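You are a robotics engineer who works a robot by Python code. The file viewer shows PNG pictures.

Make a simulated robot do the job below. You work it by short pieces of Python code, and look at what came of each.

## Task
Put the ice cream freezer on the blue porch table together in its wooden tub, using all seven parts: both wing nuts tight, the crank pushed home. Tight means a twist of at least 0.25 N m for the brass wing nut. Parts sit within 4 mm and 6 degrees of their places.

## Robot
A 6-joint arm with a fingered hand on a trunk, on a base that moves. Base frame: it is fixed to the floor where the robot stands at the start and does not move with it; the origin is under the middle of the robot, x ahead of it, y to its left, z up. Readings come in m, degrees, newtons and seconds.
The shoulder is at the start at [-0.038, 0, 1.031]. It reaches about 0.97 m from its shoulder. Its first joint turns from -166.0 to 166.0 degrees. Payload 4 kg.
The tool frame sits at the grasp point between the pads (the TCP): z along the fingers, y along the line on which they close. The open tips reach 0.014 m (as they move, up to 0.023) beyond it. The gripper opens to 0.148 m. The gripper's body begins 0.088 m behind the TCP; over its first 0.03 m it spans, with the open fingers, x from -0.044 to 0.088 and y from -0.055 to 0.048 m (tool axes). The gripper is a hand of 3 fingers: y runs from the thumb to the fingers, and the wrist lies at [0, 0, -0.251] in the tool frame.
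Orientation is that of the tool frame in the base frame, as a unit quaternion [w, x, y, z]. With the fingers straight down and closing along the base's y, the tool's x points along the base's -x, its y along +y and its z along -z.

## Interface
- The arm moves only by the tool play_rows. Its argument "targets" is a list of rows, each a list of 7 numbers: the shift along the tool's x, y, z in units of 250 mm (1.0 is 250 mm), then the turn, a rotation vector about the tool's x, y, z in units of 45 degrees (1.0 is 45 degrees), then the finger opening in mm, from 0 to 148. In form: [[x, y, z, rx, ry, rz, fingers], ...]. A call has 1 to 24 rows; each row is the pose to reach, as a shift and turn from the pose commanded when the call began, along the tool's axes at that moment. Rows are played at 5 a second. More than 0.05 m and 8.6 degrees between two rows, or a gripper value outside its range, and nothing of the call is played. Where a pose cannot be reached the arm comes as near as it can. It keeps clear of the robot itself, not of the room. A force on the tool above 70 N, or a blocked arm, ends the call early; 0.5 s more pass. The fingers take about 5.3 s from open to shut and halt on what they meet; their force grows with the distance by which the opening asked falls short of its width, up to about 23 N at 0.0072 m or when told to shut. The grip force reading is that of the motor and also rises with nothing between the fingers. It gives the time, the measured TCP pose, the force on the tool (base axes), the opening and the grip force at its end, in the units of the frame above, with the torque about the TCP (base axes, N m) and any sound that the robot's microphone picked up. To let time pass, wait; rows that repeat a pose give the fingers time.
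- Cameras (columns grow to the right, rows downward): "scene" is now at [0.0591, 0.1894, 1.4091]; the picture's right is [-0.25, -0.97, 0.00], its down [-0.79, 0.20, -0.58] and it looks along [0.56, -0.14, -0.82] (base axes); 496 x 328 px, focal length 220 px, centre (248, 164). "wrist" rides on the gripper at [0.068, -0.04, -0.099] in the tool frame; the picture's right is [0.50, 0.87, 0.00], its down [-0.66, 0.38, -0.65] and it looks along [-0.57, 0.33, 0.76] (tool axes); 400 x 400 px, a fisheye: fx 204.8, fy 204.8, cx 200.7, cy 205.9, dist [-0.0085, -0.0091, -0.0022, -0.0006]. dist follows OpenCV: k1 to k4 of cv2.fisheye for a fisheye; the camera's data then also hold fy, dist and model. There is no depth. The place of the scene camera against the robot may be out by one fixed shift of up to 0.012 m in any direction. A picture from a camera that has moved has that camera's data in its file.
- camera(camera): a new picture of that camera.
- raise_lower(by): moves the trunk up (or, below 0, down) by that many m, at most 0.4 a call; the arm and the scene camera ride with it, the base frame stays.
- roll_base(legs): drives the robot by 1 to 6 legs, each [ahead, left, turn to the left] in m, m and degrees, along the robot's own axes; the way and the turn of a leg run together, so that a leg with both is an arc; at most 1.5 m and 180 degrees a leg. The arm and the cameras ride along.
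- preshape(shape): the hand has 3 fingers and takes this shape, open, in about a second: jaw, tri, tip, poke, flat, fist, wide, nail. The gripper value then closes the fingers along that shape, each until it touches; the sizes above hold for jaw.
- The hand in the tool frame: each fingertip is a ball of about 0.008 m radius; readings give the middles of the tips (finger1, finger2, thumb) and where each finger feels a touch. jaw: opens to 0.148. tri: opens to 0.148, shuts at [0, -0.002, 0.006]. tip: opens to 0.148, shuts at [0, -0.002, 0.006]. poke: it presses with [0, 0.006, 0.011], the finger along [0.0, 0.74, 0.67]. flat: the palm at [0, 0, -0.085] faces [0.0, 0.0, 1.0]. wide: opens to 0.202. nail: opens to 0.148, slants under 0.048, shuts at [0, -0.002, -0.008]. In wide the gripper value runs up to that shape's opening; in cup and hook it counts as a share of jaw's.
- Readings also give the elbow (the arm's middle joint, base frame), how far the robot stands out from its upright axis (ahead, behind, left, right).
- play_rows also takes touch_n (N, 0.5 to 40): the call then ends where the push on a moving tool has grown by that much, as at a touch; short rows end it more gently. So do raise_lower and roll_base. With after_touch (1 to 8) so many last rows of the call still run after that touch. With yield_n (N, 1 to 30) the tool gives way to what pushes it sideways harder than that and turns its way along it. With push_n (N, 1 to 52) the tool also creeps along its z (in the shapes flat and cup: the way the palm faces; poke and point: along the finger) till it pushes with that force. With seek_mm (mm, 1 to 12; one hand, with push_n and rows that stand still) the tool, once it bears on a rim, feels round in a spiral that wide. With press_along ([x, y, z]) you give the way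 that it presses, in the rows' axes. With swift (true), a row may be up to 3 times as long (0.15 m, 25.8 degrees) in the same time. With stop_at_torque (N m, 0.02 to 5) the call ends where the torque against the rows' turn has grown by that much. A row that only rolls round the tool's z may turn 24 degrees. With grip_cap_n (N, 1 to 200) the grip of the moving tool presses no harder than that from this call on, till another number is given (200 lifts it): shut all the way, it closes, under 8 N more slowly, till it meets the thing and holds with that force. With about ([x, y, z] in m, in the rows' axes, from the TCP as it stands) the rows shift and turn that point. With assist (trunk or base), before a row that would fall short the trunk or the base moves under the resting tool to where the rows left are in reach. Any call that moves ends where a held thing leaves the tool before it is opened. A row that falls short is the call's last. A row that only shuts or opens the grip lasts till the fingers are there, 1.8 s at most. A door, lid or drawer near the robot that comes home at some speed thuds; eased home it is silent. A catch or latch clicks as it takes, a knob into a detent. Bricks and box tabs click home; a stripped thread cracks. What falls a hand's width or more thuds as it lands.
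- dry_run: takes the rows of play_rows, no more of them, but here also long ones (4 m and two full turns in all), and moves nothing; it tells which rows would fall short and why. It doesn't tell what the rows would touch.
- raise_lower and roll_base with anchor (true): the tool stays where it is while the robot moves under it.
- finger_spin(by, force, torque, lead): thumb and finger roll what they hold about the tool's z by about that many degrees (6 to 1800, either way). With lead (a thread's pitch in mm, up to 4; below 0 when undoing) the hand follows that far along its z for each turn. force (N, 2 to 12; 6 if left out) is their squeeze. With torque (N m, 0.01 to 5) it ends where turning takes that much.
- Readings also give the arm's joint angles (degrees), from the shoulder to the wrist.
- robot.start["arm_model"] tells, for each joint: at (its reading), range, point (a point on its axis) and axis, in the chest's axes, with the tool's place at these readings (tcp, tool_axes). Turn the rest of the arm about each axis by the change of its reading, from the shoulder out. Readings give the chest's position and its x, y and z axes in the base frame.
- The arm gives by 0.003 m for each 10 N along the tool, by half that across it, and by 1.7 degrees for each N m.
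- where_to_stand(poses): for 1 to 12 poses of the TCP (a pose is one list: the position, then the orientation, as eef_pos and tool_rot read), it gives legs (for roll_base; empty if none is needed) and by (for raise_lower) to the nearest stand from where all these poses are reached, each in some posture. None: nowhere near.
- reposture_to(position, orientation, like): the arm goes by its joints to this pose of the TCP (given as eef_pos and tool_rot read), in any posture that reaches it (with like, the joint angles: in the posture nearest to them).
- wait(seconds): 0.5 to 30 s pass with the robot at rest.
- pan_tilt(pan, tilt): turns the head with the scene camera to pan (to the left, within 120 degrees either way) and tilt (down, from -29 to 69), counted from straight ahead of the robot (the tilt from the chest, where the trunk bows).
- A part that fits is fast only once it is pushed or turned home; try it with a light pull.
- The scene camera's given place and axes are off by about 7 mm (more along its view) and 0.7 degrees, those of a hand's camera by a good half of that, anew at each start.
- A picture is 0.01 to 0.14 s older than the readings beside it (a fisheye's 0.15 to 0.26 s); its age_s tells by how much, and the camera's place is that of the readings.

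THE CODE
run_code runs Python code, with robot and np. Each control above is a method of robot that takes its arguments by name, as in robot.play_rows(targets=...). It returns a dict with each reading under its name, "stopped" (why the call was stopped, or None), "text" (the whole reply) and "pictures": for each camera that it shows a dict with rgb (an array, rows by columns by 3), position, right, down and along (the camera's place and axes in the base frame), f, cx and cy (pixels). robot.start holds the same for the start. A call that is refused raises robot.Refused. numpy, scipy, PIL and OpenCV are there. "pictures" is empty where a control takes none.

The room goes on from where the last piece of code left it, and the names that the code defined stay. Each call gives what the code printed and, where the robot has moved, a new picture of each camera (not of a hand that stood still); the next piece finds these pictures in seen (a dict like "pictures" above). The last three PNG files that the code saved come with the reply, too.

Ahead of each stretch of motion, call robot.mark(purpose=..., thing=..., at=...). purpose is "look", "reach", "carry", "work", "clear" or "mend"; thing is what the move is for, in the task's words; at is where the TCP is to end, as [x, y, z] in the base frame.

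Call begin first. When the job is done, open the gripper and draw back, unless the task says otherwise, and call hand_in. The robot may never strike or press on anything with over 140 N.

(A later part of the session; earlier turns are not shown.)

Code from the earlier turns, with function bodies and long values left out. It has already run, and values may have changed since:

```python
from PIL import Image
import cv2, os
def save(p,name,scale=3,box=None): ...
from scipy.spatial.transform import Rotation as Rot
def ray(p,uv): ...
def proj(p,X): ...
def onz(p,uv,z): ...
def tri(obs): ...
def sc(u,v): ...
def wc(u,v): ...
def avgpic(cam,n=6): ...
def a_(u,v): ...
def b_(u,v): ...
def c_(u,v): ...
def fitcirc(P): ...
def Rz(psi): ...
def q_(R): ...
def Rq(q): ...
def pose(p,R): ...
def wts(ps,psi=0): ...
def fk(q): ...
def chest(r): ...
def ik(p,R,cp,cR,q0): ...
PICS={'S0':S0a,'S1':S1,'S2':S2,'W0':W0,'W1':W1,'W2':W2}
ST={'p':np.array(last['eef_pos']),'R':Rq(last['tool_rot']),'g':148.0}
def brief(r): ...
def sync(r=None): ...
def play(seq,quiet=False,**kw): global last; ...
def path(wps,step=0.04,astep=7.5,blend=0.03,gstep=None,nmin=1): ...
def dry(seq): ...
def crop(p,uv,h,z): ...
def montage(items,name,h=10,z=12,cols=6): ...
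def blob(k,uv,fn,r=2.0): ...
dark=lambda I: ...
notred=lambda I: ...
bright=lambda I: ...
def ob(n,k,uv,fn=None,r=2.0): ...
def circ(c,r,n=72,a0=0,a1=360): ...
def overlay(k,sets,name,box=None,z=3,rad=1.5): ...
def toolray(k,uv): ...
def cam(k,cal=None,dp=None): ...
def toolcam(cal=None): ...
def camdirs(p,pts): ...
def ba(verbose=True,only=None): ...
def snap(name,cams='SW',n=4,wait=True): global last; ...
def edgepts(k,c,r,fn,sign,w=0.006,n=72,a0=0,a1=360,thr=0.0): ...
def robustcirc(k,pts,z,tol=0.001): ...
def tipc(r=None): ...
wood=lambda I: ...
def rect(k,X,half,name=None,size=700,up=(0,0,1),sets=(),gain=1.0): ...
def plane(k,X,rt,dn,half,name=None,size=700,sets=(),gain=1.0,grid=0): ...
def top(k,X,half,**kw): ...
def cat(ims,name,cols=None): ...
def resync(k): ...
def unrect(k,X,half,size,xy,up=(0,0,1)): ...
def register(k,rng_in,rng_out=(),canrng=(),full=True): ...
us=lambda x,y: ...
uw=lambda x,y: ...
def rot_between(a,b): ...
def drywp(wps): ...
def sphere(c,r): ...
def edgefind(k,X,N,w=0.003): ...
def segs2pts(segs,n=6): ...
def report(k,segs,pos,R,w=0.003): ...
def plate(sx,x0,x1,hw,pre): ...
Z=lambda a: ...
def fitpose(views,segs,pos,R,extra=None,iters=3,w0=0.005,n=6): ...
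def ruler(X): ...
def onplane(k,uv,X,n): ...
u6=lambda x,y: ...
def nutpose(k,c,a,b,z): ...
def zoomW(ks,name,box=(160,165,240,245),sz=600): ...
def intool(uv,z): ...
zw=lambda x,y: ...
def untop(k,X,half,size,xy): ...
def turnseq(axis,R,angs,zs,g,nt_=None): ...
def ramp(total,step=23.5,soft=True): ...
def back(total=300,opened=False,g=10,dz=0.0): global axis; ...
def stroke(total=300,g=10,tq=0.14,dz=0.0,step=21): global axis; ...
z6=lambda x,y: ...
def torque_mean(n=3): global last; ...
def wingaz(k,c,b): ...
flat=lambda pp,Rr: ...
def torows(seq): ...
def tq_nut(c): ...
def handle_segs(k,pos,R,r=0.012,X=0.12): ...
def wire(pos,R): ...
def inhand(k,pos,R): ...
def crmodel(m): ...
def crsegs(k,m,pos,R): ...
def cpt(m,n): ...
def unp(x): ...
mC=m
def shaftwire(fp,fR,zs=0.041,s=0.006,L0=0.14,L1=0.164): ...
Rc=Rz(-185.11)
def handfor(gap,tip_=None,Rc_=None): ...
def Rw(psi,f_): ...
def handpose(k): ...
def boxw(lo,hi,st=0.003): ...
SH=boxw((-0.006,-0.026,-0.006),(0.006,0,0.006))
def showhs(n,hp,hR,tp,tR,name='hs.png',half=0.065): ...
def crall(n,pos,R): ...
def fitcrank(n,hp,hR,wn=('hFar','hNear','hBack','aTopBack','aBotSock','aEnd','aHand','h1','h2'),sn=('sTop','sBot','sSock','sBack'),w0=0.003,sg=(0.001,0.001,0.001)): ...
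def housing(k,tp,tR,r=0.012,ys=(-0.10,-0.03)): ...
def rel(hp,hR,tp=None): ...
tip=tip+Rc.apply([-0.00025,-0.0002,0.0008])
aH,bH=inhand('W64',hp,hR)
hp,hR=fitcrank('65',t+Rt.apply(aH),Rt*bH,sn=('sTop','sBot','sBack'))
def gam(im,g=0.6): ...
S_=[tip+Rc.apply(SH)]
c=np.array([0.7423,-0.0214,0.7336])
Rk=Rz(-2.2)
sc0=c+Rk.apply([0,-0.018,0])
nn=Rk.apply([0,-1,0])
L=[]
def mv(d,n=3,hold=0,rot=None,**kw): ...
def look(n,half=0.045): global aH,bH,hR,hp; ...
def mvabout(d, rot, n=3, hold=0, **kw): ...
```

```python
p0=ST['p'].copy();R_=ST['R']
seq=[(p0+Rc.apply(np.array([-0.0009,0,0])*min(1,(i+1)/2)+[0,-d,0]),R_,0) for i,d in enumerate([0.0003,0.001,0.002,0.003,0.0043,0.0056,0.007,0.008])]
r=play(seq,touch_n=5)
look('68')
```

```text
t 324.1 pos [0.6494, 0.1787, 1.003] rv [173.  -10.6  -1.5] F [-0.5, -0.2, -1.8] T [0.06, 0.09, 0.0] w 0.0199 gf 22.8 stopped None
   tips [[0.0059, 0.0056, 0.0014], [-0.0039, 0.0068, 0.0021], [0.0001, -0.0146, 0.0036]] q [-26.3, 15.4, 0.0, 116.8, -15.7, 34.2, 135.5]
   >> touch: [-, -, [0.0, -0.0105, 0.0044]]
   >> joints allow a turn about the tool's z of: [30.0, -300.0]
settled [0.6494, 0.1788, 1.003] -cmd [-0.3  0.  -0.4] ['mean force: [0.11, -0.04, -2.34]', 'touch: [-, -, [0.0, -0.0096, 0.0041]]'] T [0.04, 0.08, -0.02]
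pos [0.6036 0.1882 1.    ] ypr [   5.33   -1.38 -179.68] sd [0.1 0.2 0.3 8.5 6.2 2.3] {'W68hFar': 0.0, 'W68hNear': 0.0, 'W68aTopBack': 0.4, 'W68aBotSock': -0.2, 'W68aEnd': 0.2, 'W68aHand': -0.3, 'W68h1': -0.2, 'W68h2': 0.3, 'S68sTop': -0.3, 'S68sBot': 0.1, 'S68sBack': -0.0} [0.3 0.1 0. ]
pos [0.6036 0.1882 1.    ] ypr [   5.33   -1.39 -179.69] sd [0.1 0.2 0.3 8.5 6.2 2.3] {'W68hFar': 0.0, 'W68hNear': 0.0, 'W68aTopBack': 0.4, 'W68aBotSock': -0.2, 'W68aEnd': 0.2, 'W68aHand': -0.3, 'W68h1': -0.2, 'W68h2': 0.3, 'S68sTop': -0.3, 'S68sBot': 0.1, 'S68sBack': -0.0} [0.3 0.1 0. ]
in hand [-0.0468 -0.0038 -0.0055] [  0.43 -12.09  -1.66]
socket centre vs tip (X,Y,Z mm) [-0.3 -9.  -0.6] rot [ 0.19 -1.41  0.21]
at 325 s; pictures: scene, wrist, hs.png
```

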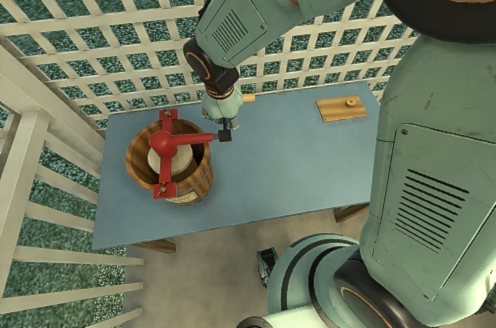

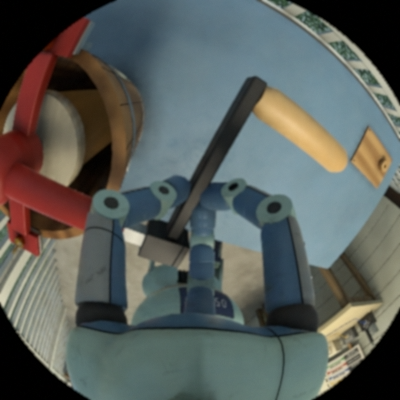

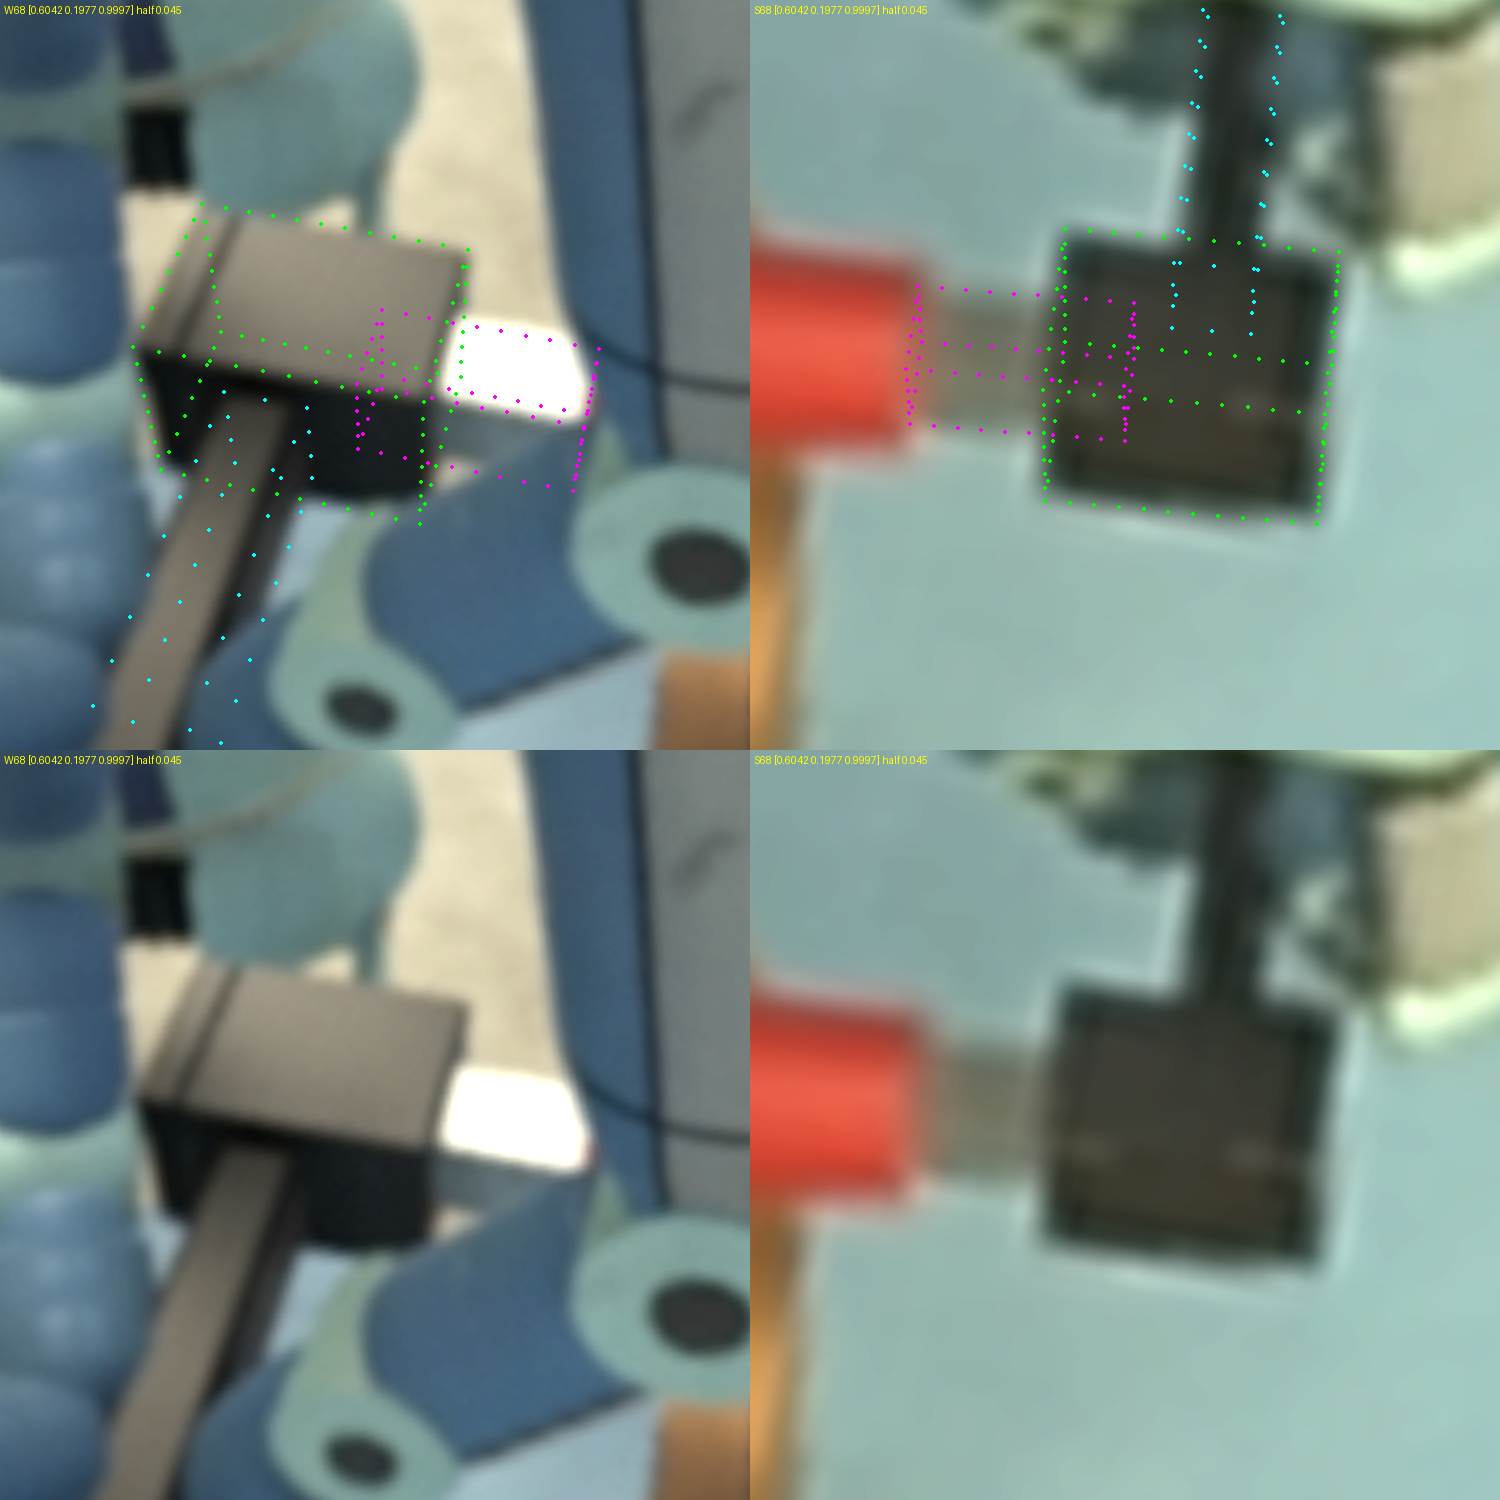

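```python
r=mv([0.1,-19,0.2],16,touch_n=5)
print([l for l in r['text'].split('\n') if 'sound' in l or 'click' in l])
look('69')
```

```text
t 328.7 pos [0.6518, 0.1955, 1.004] rv [173.1 -10.6  -1.5] F [-1.4, -1.6, -2.6] T [0.01, 0.08, 0.01] w 0.0198 gf 23.1 stopped stopped in row 16: the force on the tool changed by as much as was asked; the commanded pose now lies on the row's line, as far along as the tool got
   tips [[0.006, 0.0061, 0.0012], [-0.0039, 0.0068, 0.0021], [0.0002, -0.0142, 0.0033]] q [-28.3, 16.5, 0.0, 115.0, -16.2, 35.2, 137.7]
   >> touch: [-, -, [-0.0001, -0.0093, 0.0043]]
   >> joints allow a turn about the tool's z of: [30.0, -310.0]
   >> stopped in row 16: the force on the tool changed by as much as was asked; the commanded pose now lies on the row's line, as far along as the tool got
[]
settled [0.6518, 0.1955, 1.0041] -cmd [0.  0.  0.1] ['mean force: [-0.46, -2.21, -1.97]', 'touch: [-, -, [-0.0001, -0.009, 0.0039]]'] T [0.03, 0.09, 0.0]
pos [0.6054 0.2035 0.9996] ypr [   4.12   -0.61 -179.84] sd [0.1 0.3 0.3 8.9 6.4 2.4] {'W69hFar': -0.1, 'W69hNear': -0.1, 'W69aTopBack': 0.4, 'W69aBotSock': -0.2, 'W69aEnd': 0.3, 'W69aHand': -0.2, 'W69h1': -0.3, 'W69h2': 0.4, 'S69sTop': -0.4, 'S69sBot': 0.0, 'S69sBack': 0.0} [-0.3  0.3  0.2]
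pos [0.6054 0.2035 0.9996] ypr [   4.12   -0.62 -179.85] sd [0.1 0.3 0.3 8.9 6.4 2.4] {'W69hFar': -0.1, 'W69hNear': -0.1, 'W69aTopBack': 0.4, 'W69aBotSock': -0.2, 'W69aEnd': 0.2, 'W69aHand': -0.2, 'W69h1': -0.3, 'W69h2': 0.4, 'S69sTop': -0.4, 'S69sBot': 0.0, 'S69sBack': 0.0} [-0.3  0.3  0.2]
in hand [-0.0471 -0.0026 -0.0047] [  0.53 -11.33  -2.7 ]
socket centre vs tip (X,Y,Z mm) [ -0.3 -24.4  -0.3] rot [ 0.1  -0.63 -0.99]
at 329 s; pictures: scene, wrist, hs.png
```

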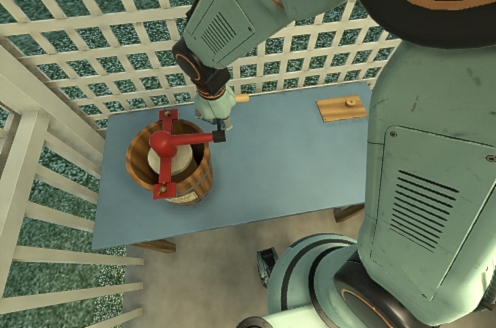

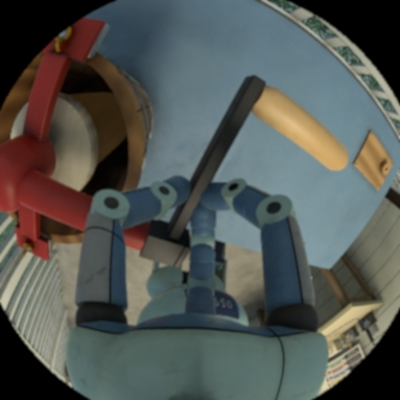

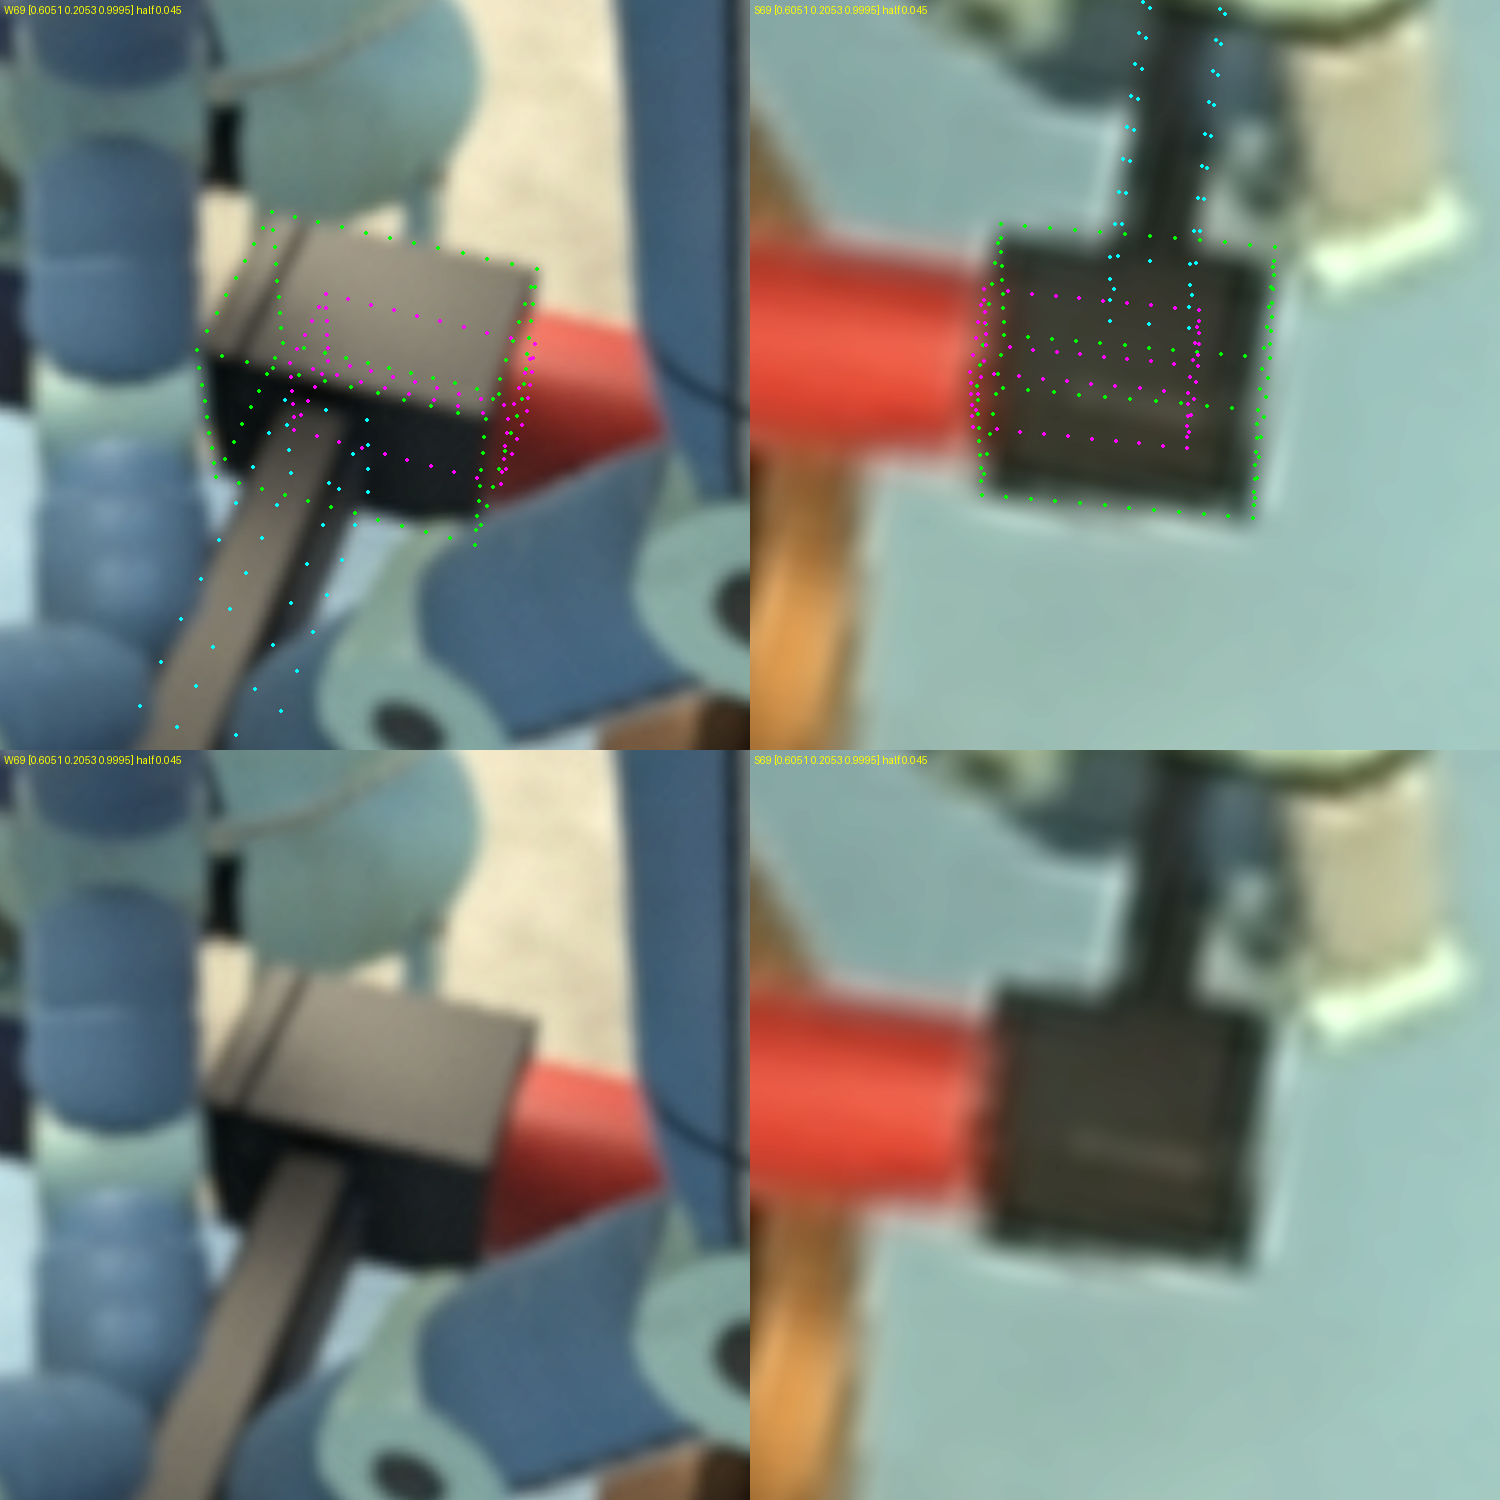

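```python
def extra(r): return [l for l in r['text'].split('\n') if any(w in l.lower() for w in('sound','click','mean','heard','micro'))]
r=mv([0,-2.2,0],3,hold=3)
print(extra(r),[k for k in r])
```

```text
t 330.5 pos [0.6519, 0.1968, 1.0028] rv [173.1 -10.6  -1.5] F [-1.1, -6.8, 0.7] T [0.02, 0.04, 0.02] w 0.0197 gf 23.2 stopped None
   tips [[0.006, 0.0061, 0.0012], [-0.0037, 0.0074, 0.0008], [0.0002, -0.0142, 0.0033]] q [-28.4, 16.7, 0.0, 114.8, -16.3, 35.3, 137.9]
   >> mean force: [0.3, -5.94, 0.02]
   >> touch: [-, -, [0.0, -0.0093, 0.0027]]
   >> joints allow a turn about the tool's z of: [30.0, -310.0]
['mean force: [0.3, -5.94, 0.02]'] ['stopped', 'text', 't', 'eef_pos', 'tool_rot', 'wrist_force', 'mean force', 'ft_torque', 'grip_width', 'grip_force', 'shape', 'fingertips', 'touch', 'joint angles', 'elbow', "joints allow a turn about the tool's z of", 'trunk travel left (down, up)', 'robot x, y, heading', 'stands out', 'chest position', 'chest axes', 'head pan, tilt', 'pictures']
at 331 s; pictures: scene, wrist
```

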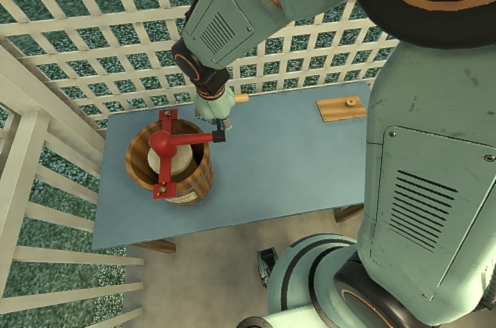

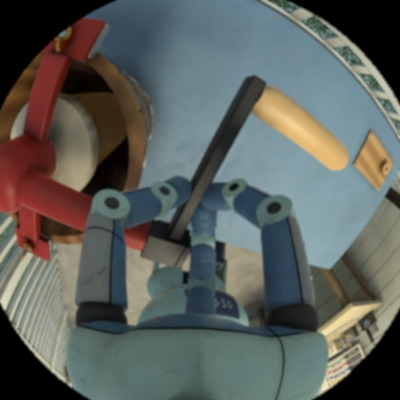

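```python
snap('70',wait=False)
j=tip+Rc.apply([0,-0.025,0])
cat([gam(rect(k,j,0.025,size=500),0.7) for k in ('W68','W69','W70','S68','S69','S70')],'j.png',3)
def shiftS(a,b,box):
    A=cv2.cvtColor(PICS[a]['rgb'],cv2.COLOR_RGB2GRAY).astype(np.float32);B=cv2.cvtColor(PICS[b]['rgb'],cv2.COLOR_RGB2GRAY).astype(np.float32)
    x0,y0_,x1,y1_=box;W=np.array([[1,0,x0],[0,1,y0_]],np.float32)
    c,W=cv2.findTransformECC(A[y0_:y1_,x0:x1].copy(),B,W,cv2.MOTION_TRANSLATION,(3,100,1e-6),None,1);return (W[:,2]-[x0,y0_]).round(2),round(c,3)
for k in ('S68','S69','S70'): print(k,'dome',shiftS('S63',k,(145,125,185,160)),'near',shiftS('S63',k,(148,178,182,202)),'far',shiftS('S63',k,(155,105,183,125)),'table',shiftS('S63',k,(85,225,130,255)))
print('hub',shiftS('S69','S70',(216,130,230,146)))
```

```text
S68 dome (array([-0.01, -0.09]), 0.995) near (array([-0.02, -0.03]), 0.993) far (array([-0.04,  0.02]), 0.986) table (array([0.01, 0.01]), 0.999)
S69 dome (array([-0.12, -0.02]), 0.991) near (array([-0.11, -0.  ]), 0.988) far (array([-0.03,  0.01]), 0.954) table (array([0.05, 0.01]), 0.997)
S70 dome (array([-0.25, -0.02]), 0.986) near (array([-0.21,  0.07]), 0.981) far (array([-0.23,  0.13]), 0.966) table (array([0.07, 0.02]), 0.995)
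hub (array([-0.16,  0.07]), 0.998)
at 331 s; pictures: j.png
```

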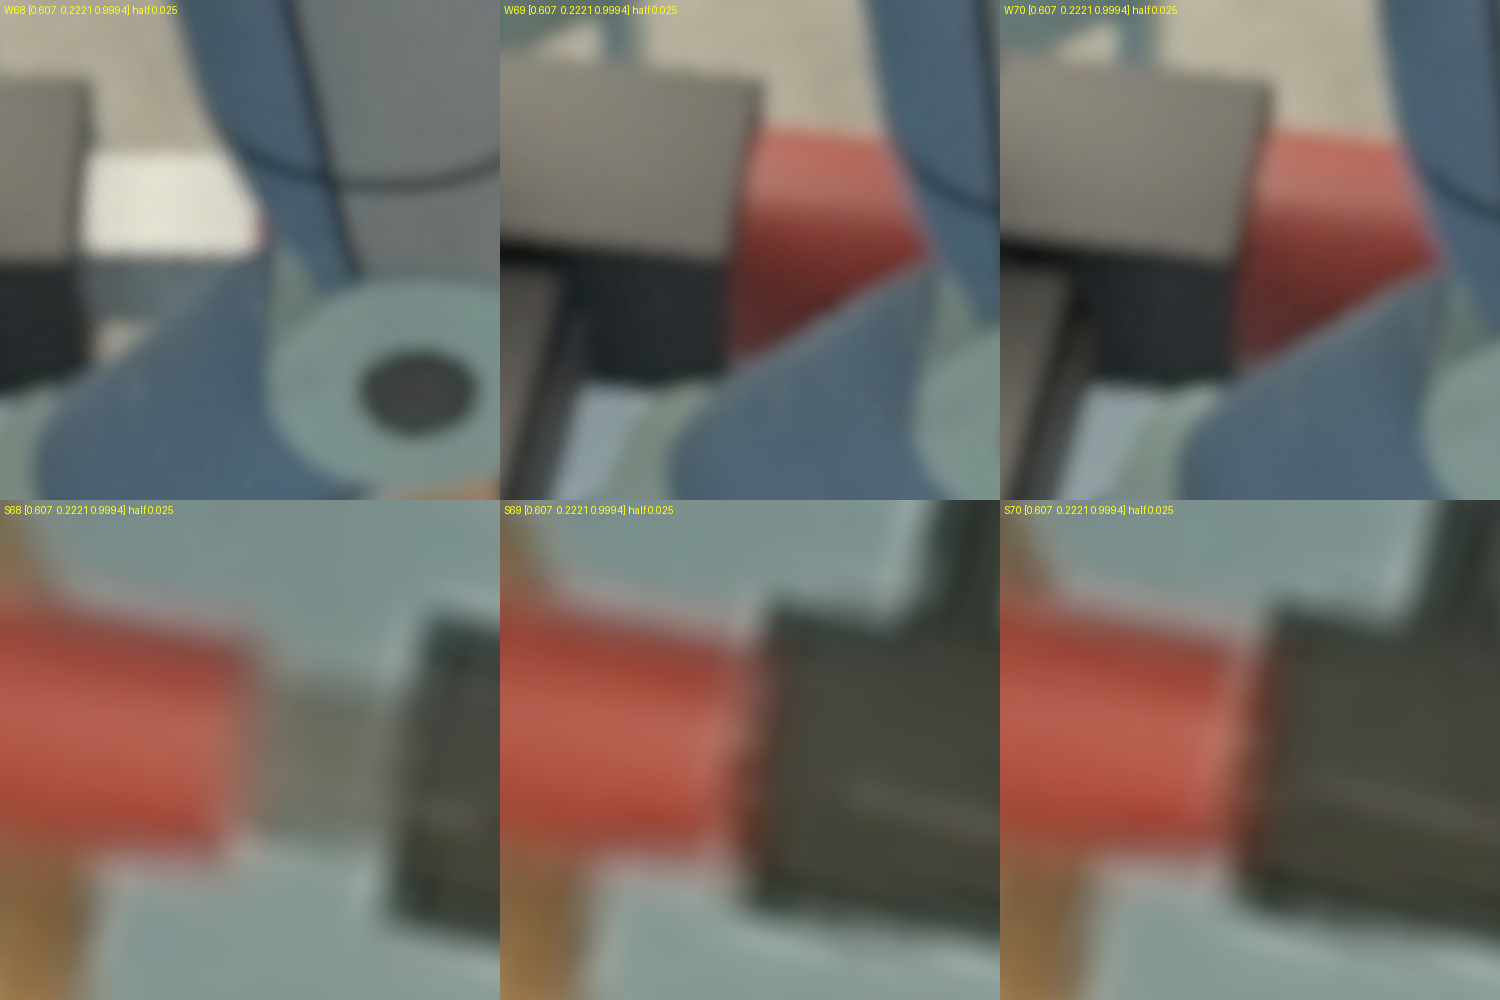

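```python
r=mv([0,4.6,0],4,hold=3)
snap('71',wait=False)
cat([gam(rect(k,j,0.025,size=500),0.7) for k in ('W69','W70','W71','S69','S70','S71')],'j.png',3)
for k in ('S71',): print(k,'dome',shiftS('S63',k,(145,125,185,160)),'near',shiftS('S63',k,(148,178,182,202)),'far',shiftS('S63',k,(155,105,183,125)),'table',shiftS('S63',k,(85,225,130,255)))
print('hub',shiftS('S69','S71',(216,130,230,146)))
```

```text
t 332.0 pos [0.6492, 0.194, 1.0031] rv [173.  -10.6  -1.5] F [-0.3, -0.2, -2.1] T [0.03, 0.08, 0.01] w 0.0193 gf 23.0 stopped None
   tips [[0.006, 0.0061, 0.0012], [-0.0043, 0.0057, 0.0011], [-0.0004, -0.0144, 0.004]] q [-28.1, 16.4, 0.0, 115.2, -16.1, 35.1, 137.5]
   >> mean force: [0.15, 0.03, -1.94]
   >> touch: [-, -, [-0.0003, -0.01, 0.0038]]
   >> joints allow a turn about the tool's z of: [30.0, -310.0]
S71 dome (array([-0.03, -0.06]), 0.994) near (array([ 0.01, -0.02]), 0.994) far (array([0.03, 0.02]), 0.981) table (array([-0.  , -0.01]), 0.999)
hub (array([ 0.1 , -0.02]), 0.997)
at 332 s; pictures: scene, wrist, j.png
```

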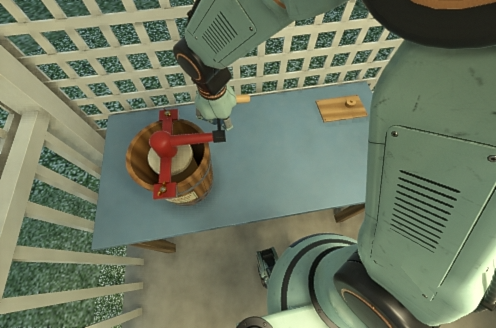

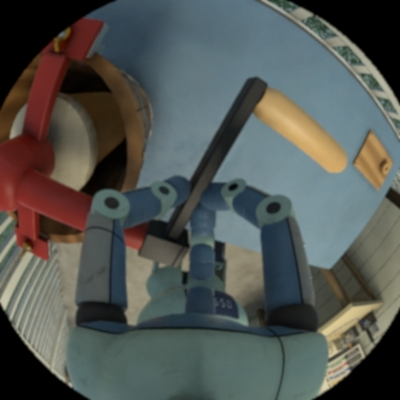

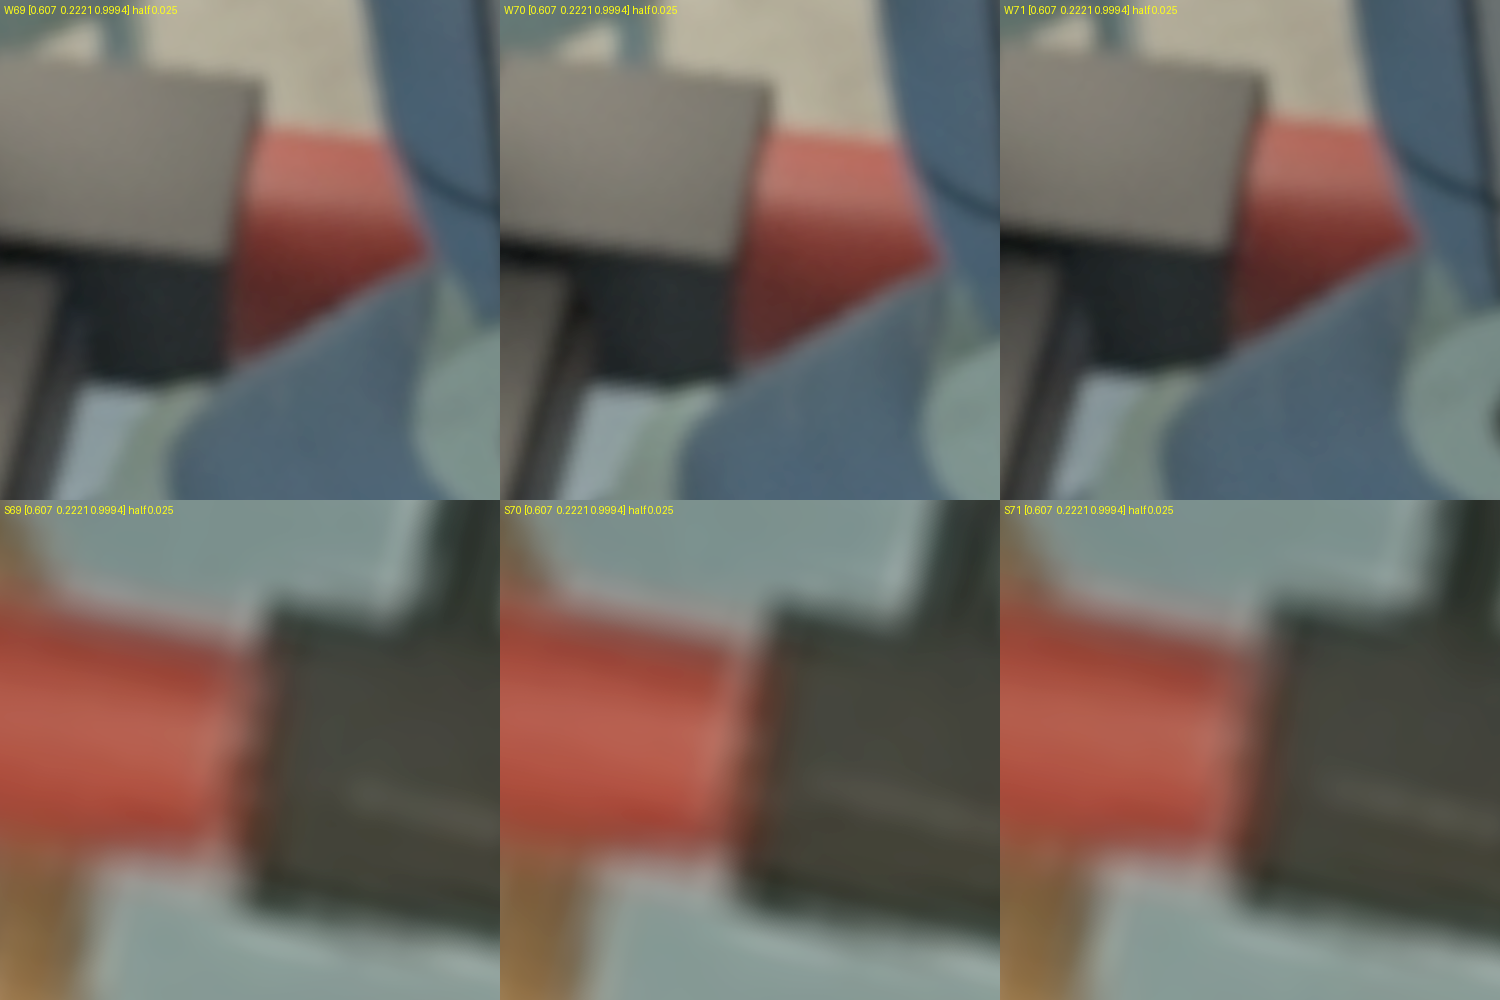

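```python
r=mv([0,2.6,0],3,hold=3)
snap('72',wait=False)
cat([gam(rect(k,j,0.025,size=500),0.7) for k in ('W70','W71','W72','S70','S71','S72')],'j.png',3)
for k in ('S72',): print(k,'dome',shiftS('S63',k,(145,125,185,160)),'near',shiftS('S63',k,(148,178,182,202)),'far',shiftS('S63',k,(155,105,183,125)),'table',shiftS('S63',k,(85,225,130,255)))
print('hub',shiftS('S69','S72',(216,130,230,146)))
```

```text
t 333.3 pos [0.6509, 0.1915, 1.0038] rv [173.  -10.6  -1.5] F [-0.3, 0.2, -1.8] T [0.05, 0.06, -0.01] w 0.0193 gf 23.1 stopped None
   tips [[0.006, 0.0061, 0.0012], [-0.0043, 0.0057, 0.0011], [-0.0004, -0.0144, 0.004]] q [-27.8, 16.2, 0.0, 115.5, -16.1, 35.0, 137.2]
   >> mean force: [-0.24, 0.04, -2.51]
   >> touch: [-, -, [0.0003, -0.0097, 0.004]]
   >> joints allow a turn about the tool's z of: [30.0, -310.0]
S72 dome (array([-0.05, -0.02]), 0.994) near (array([-0.  , -0.02]), 0.995) far (array([-0.01,  0.02]), 0.981) table (array([0.01, 0.  ]), 0.999)
hub (array([ 0.79, -0.02]), 0.995)
at 333 s; pictures: scene, wrist, j.png
```

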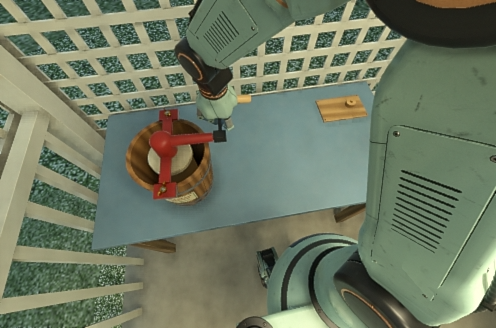

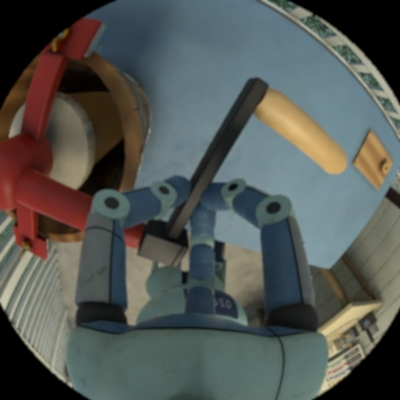

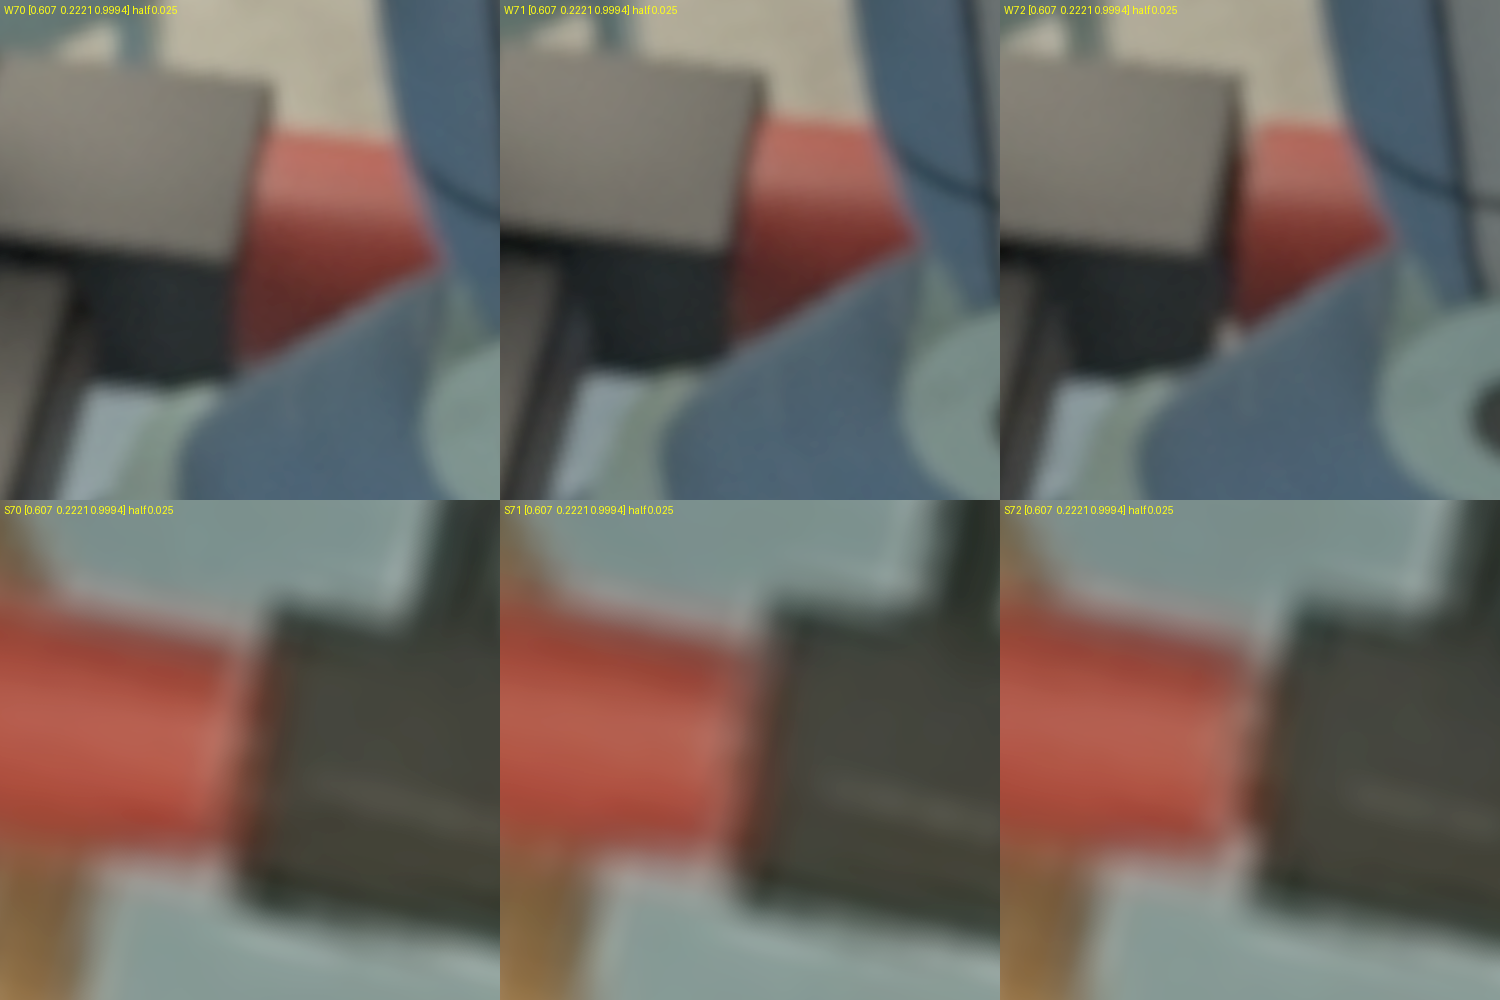

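```python
def tubchk(k):
    print(k,'dome',shiftS('S63',k,(145,125,185,160))[0],'near',shiftS('S63',k,(148,178,182,202))[0],'far',shiftS('S63',k,(155,105,183,125))[0],'base',shiftS('S63',k,(178,190,212,210))[0],'table',shiftS('S63',k,(85,225,130,255))[0],'hub',shiftS('S71',k,(216,130,230,146))[0])
r=mv([0,-9.4,0],8,hold=3);print(extra(r))
snap('73',wait=False);tubchk('S73')
```

```text
t 335.6 pos [0.6513, 0.1982, 1.0034] rv [172.8 -10.6  -1.6] F [0.6, -10.3, -0.5] T [-0.03, 0.04, 0.01] w 0.0181 gf 22.9 stopped None
   tips [[0.0068, 0.0072, 0.0017], [-0.0041, 0.008, 0.0011], [-0.0002, -0.0127, 0.0027]] q [-28.7, 16.7, 0.0, 114.7, -16.5, 35.6, 138.3]
   >> mean force: [0.76, -9.9, -0.56]
   >> touch: [-, -, [-0.0002, -0.008, 0.0025]]
   >> joints allow a turn about the tool's z of: [30.0, -310.0]
['mean force: [0.76, -9.9, -0.56]']
S73 dome [-0.36  0.09] near [-0.37  0.18] far [-0.25  0.26] base [-0.25  0.11] table [0.08 0.07] hub [-0.39  0.17]
at 336 s; pictures: scene, wrist
```

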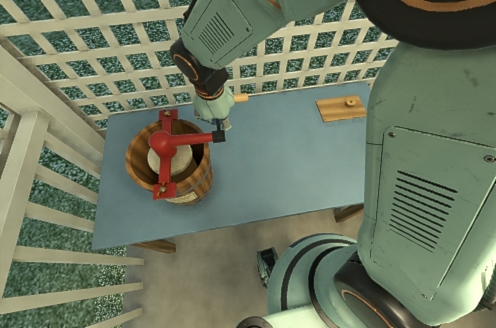

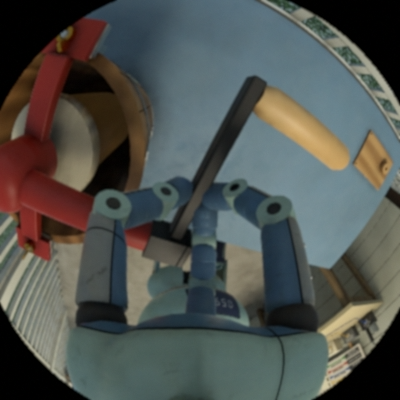

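```python
r=mv([0.1,-2.2,0.8],3,hold=3);print(extra(r))
snap('74',wait=False);tubchk('S74')
cat([gam(rect(k,j+[0.01,-0.01,0],0.045,size=550),0.7) for k in ('W71','W73','W74')],'j.png',3)
```

```text
t 336.9 pos [0.6515, 0.1987, 1.0031] rv [172.8 -10.6  -1.6] F [1.5, -13.5, 1.6] T [-0.03, 0.02, 0.0] w 0.0176 gf 22.6 stopped None
   tips [[0.0064, 0.0079, 0.0022], [-0.0041, 0.008, 0.0011], [-0.0006, -0.0123, 0.0029]] q [-28.8, 16.8, 0.0, 114.6, -16.7, 35.6, 138.6]
   >> mean force: [0.53, -13.75, 1.84]
   >> touch: [-, [-0.0002, 0.0049, 0.0022], [-0.0001, -0.0075, 0.0037]]
   >> joints allow a turn about the tool's z of: [30.0, -310.0]
['mean force: [0.53, -13.75, 1.84]']
S74 dome [-0.46  0.14] near [-0.47  0.13] far [-0.36  0.31] base [-0.35  0.1 ] table [0.13 0.07] hub [-0.53  0.17]
at 337 s; pictures: scene, wrist, j.png
```

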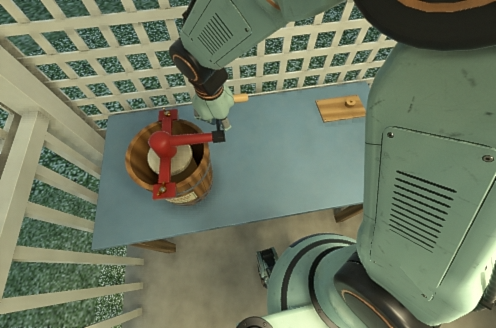

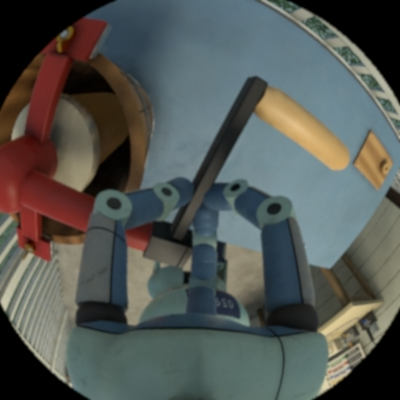

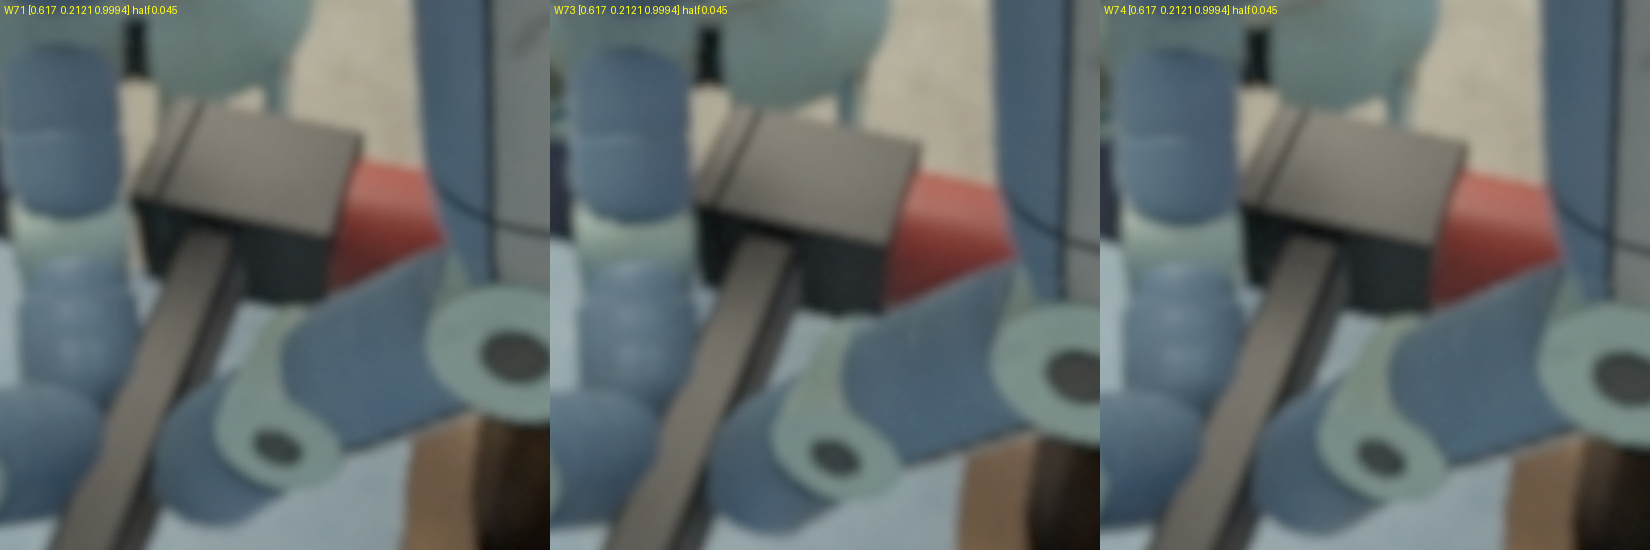

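```python
r=mv([0.2,-4.0,1.2],5,hold=3);print(extra(r))
snap('75',wait=False);tubchk('S75')
cat([gam(rect(k,j+[0.01,-0.01,0],0.045,size=550),0.7) for k in ('W71','W74','W75')],'j.png',3)
```

```text
t 338.6 pos [0.651, 0.2, 1.0029] rv [172.8 -10.6  -1.8] F [0.2, -19.1, 4.6] T [-0.1, 0.03, 0.0] w 0.0174 gf 23.3 stopped None
   tips [[0.0062, 0.0094, 0.0024], [-0.0038, 0.0107, 0.0002], [0.0005, -0.011, 0.0031]] q [-29.1, 17.1, 0.0, 114.3, -16.9, 35.8, 139.1]
   >> mean force: [0.53, -19.17, 3.97]
   >> touch: [[0.0039, 0.0068, 0.0022], [-0.0016, 0.0076, 0.002], [0.0004, -0.0044, 0.003]]
   >> joints allow a turn about the tool's z of: [30.0, -310.0]
['mean force: [0.53, -19.17, 3.97]']
S75 dome [-0.6   0.21] near [-0.56  0.16] far [-0.45  0.31] base [-0.44  0.09] table [0.18 0.08] hub [-0.78  0.2 ]
at 339 s; pictures: scene, wrist, j.png
```

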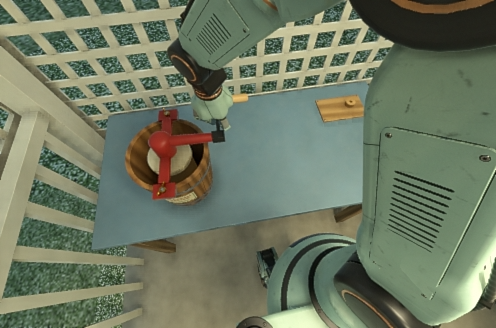

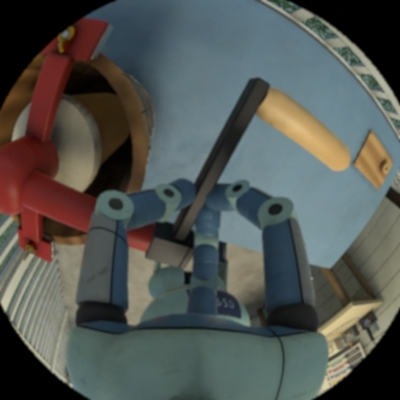

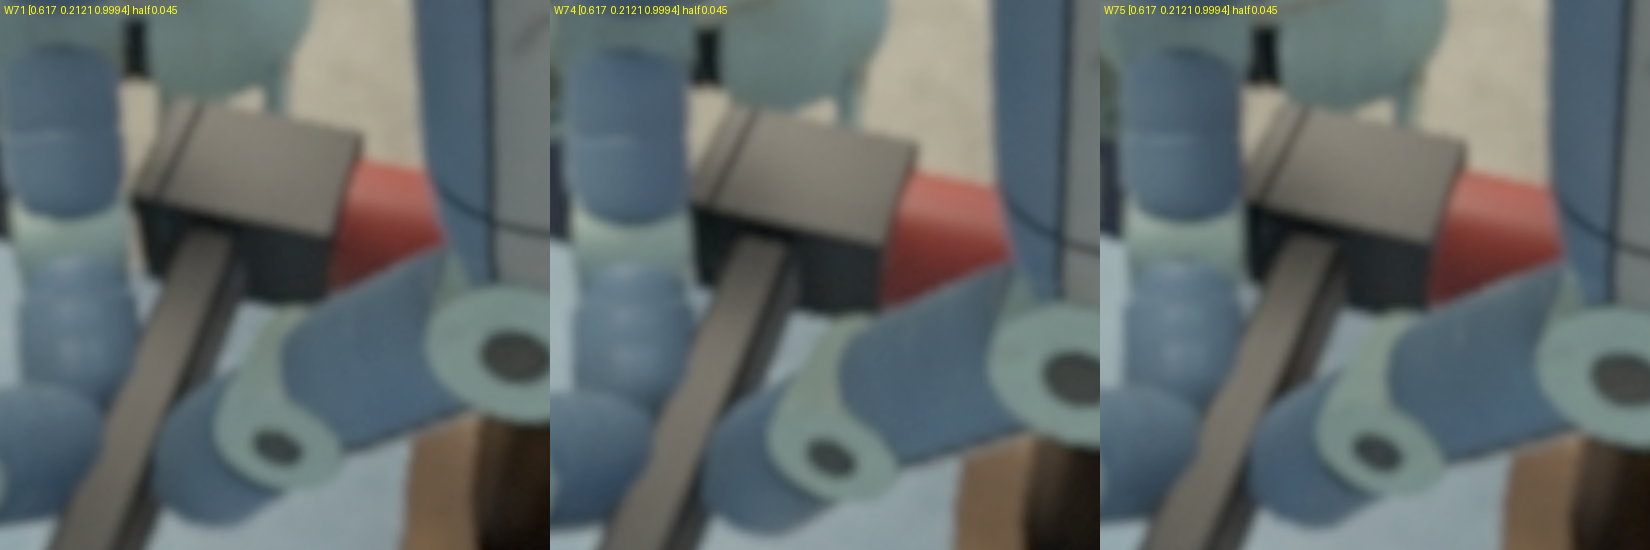

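```python
r=mv([-0.3,12.5,-2.0],7,hold=3);print(extra(r))
snap('76',wait=False);tubchk('S76')
fy=r['mean force'][1]
if fy<1.8:
    r=mv([0,min(3.0,(2.8-fy)/1.6),0],2,hold=3);print(extra(r))
snap('77',wait=False);tubchk('S77')
cat([gam(rect(k,j+[0.005,-0.005,0],0.035,size=550),0.7) for k in ('W71','W76','W77')],'j.png',3)
```

```text
t 340.7 pos [0.6517, 0.1941, 1.0023] rv [173.  -10.6  -1.5] F [1.0, 0.5, -3.2] T [0.04, 0.05, -0.02] w 0.0171 gf 23.4 stopped None
   tips [[0.0058, 0.007, 0.0031], [-0.004, 0.0064, 0.0021], [0.0, -0.0138, 0.0036]] q [-28.1, 16.3, 0.0, 115.3, -16.2, 35.1, 137.5]
   >> mean force: [-0.36, 0.08, -2.87]
   >> touch: [-, -, [-0.0006, -0.0089, 0.0045]]
   >> joints allow a turn about the tool's z of: [30.0, -310.0]
['mean force: [-0.36, 0.08, -2.87]']
S76 dome [-0.01 -0.05] near [-0.03 -0.03] far [-0.01  0.01] base [-0. -0.] table [-0.   -0.01] hub [ 0.46 -0.04]
t 341.8 pos [0.6508, 0.1924, 1.0029] rv [173.  -10.6  -1.5] F [0.5, 0.2, -2.9] T [0.04, 0.03, 0.0] w 0.0171 gf 22.9 stopped None
   tips [[0.0058, 0.007, 0.0031], [-0.004, 0.0064, 0.0021], [0.0, -0.0138, 0.0036]] q [-27.9, 16.2, 0.0, 115.5, -16.1, 35.0, 137.3]
   >> mean force: [-0.06, -0.14, -2.16]
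   >> touch: [-, -, [-0.0006, -0.0089, 0.0042]]
   >> joints allow a turn about the tool's z of: [30.0, -310.0]
['mean force: [-0.06, -0.14, -2.16]']
S77 dome [-0.05 -0.04] near [-0.03 -0.01] far [-0.05  0.02] base [-0.02  0.01] table [ 0.   -0.01] hub [ 1.1  -0.13]
at 342 s; pictures: scene, wrist, j.png
```

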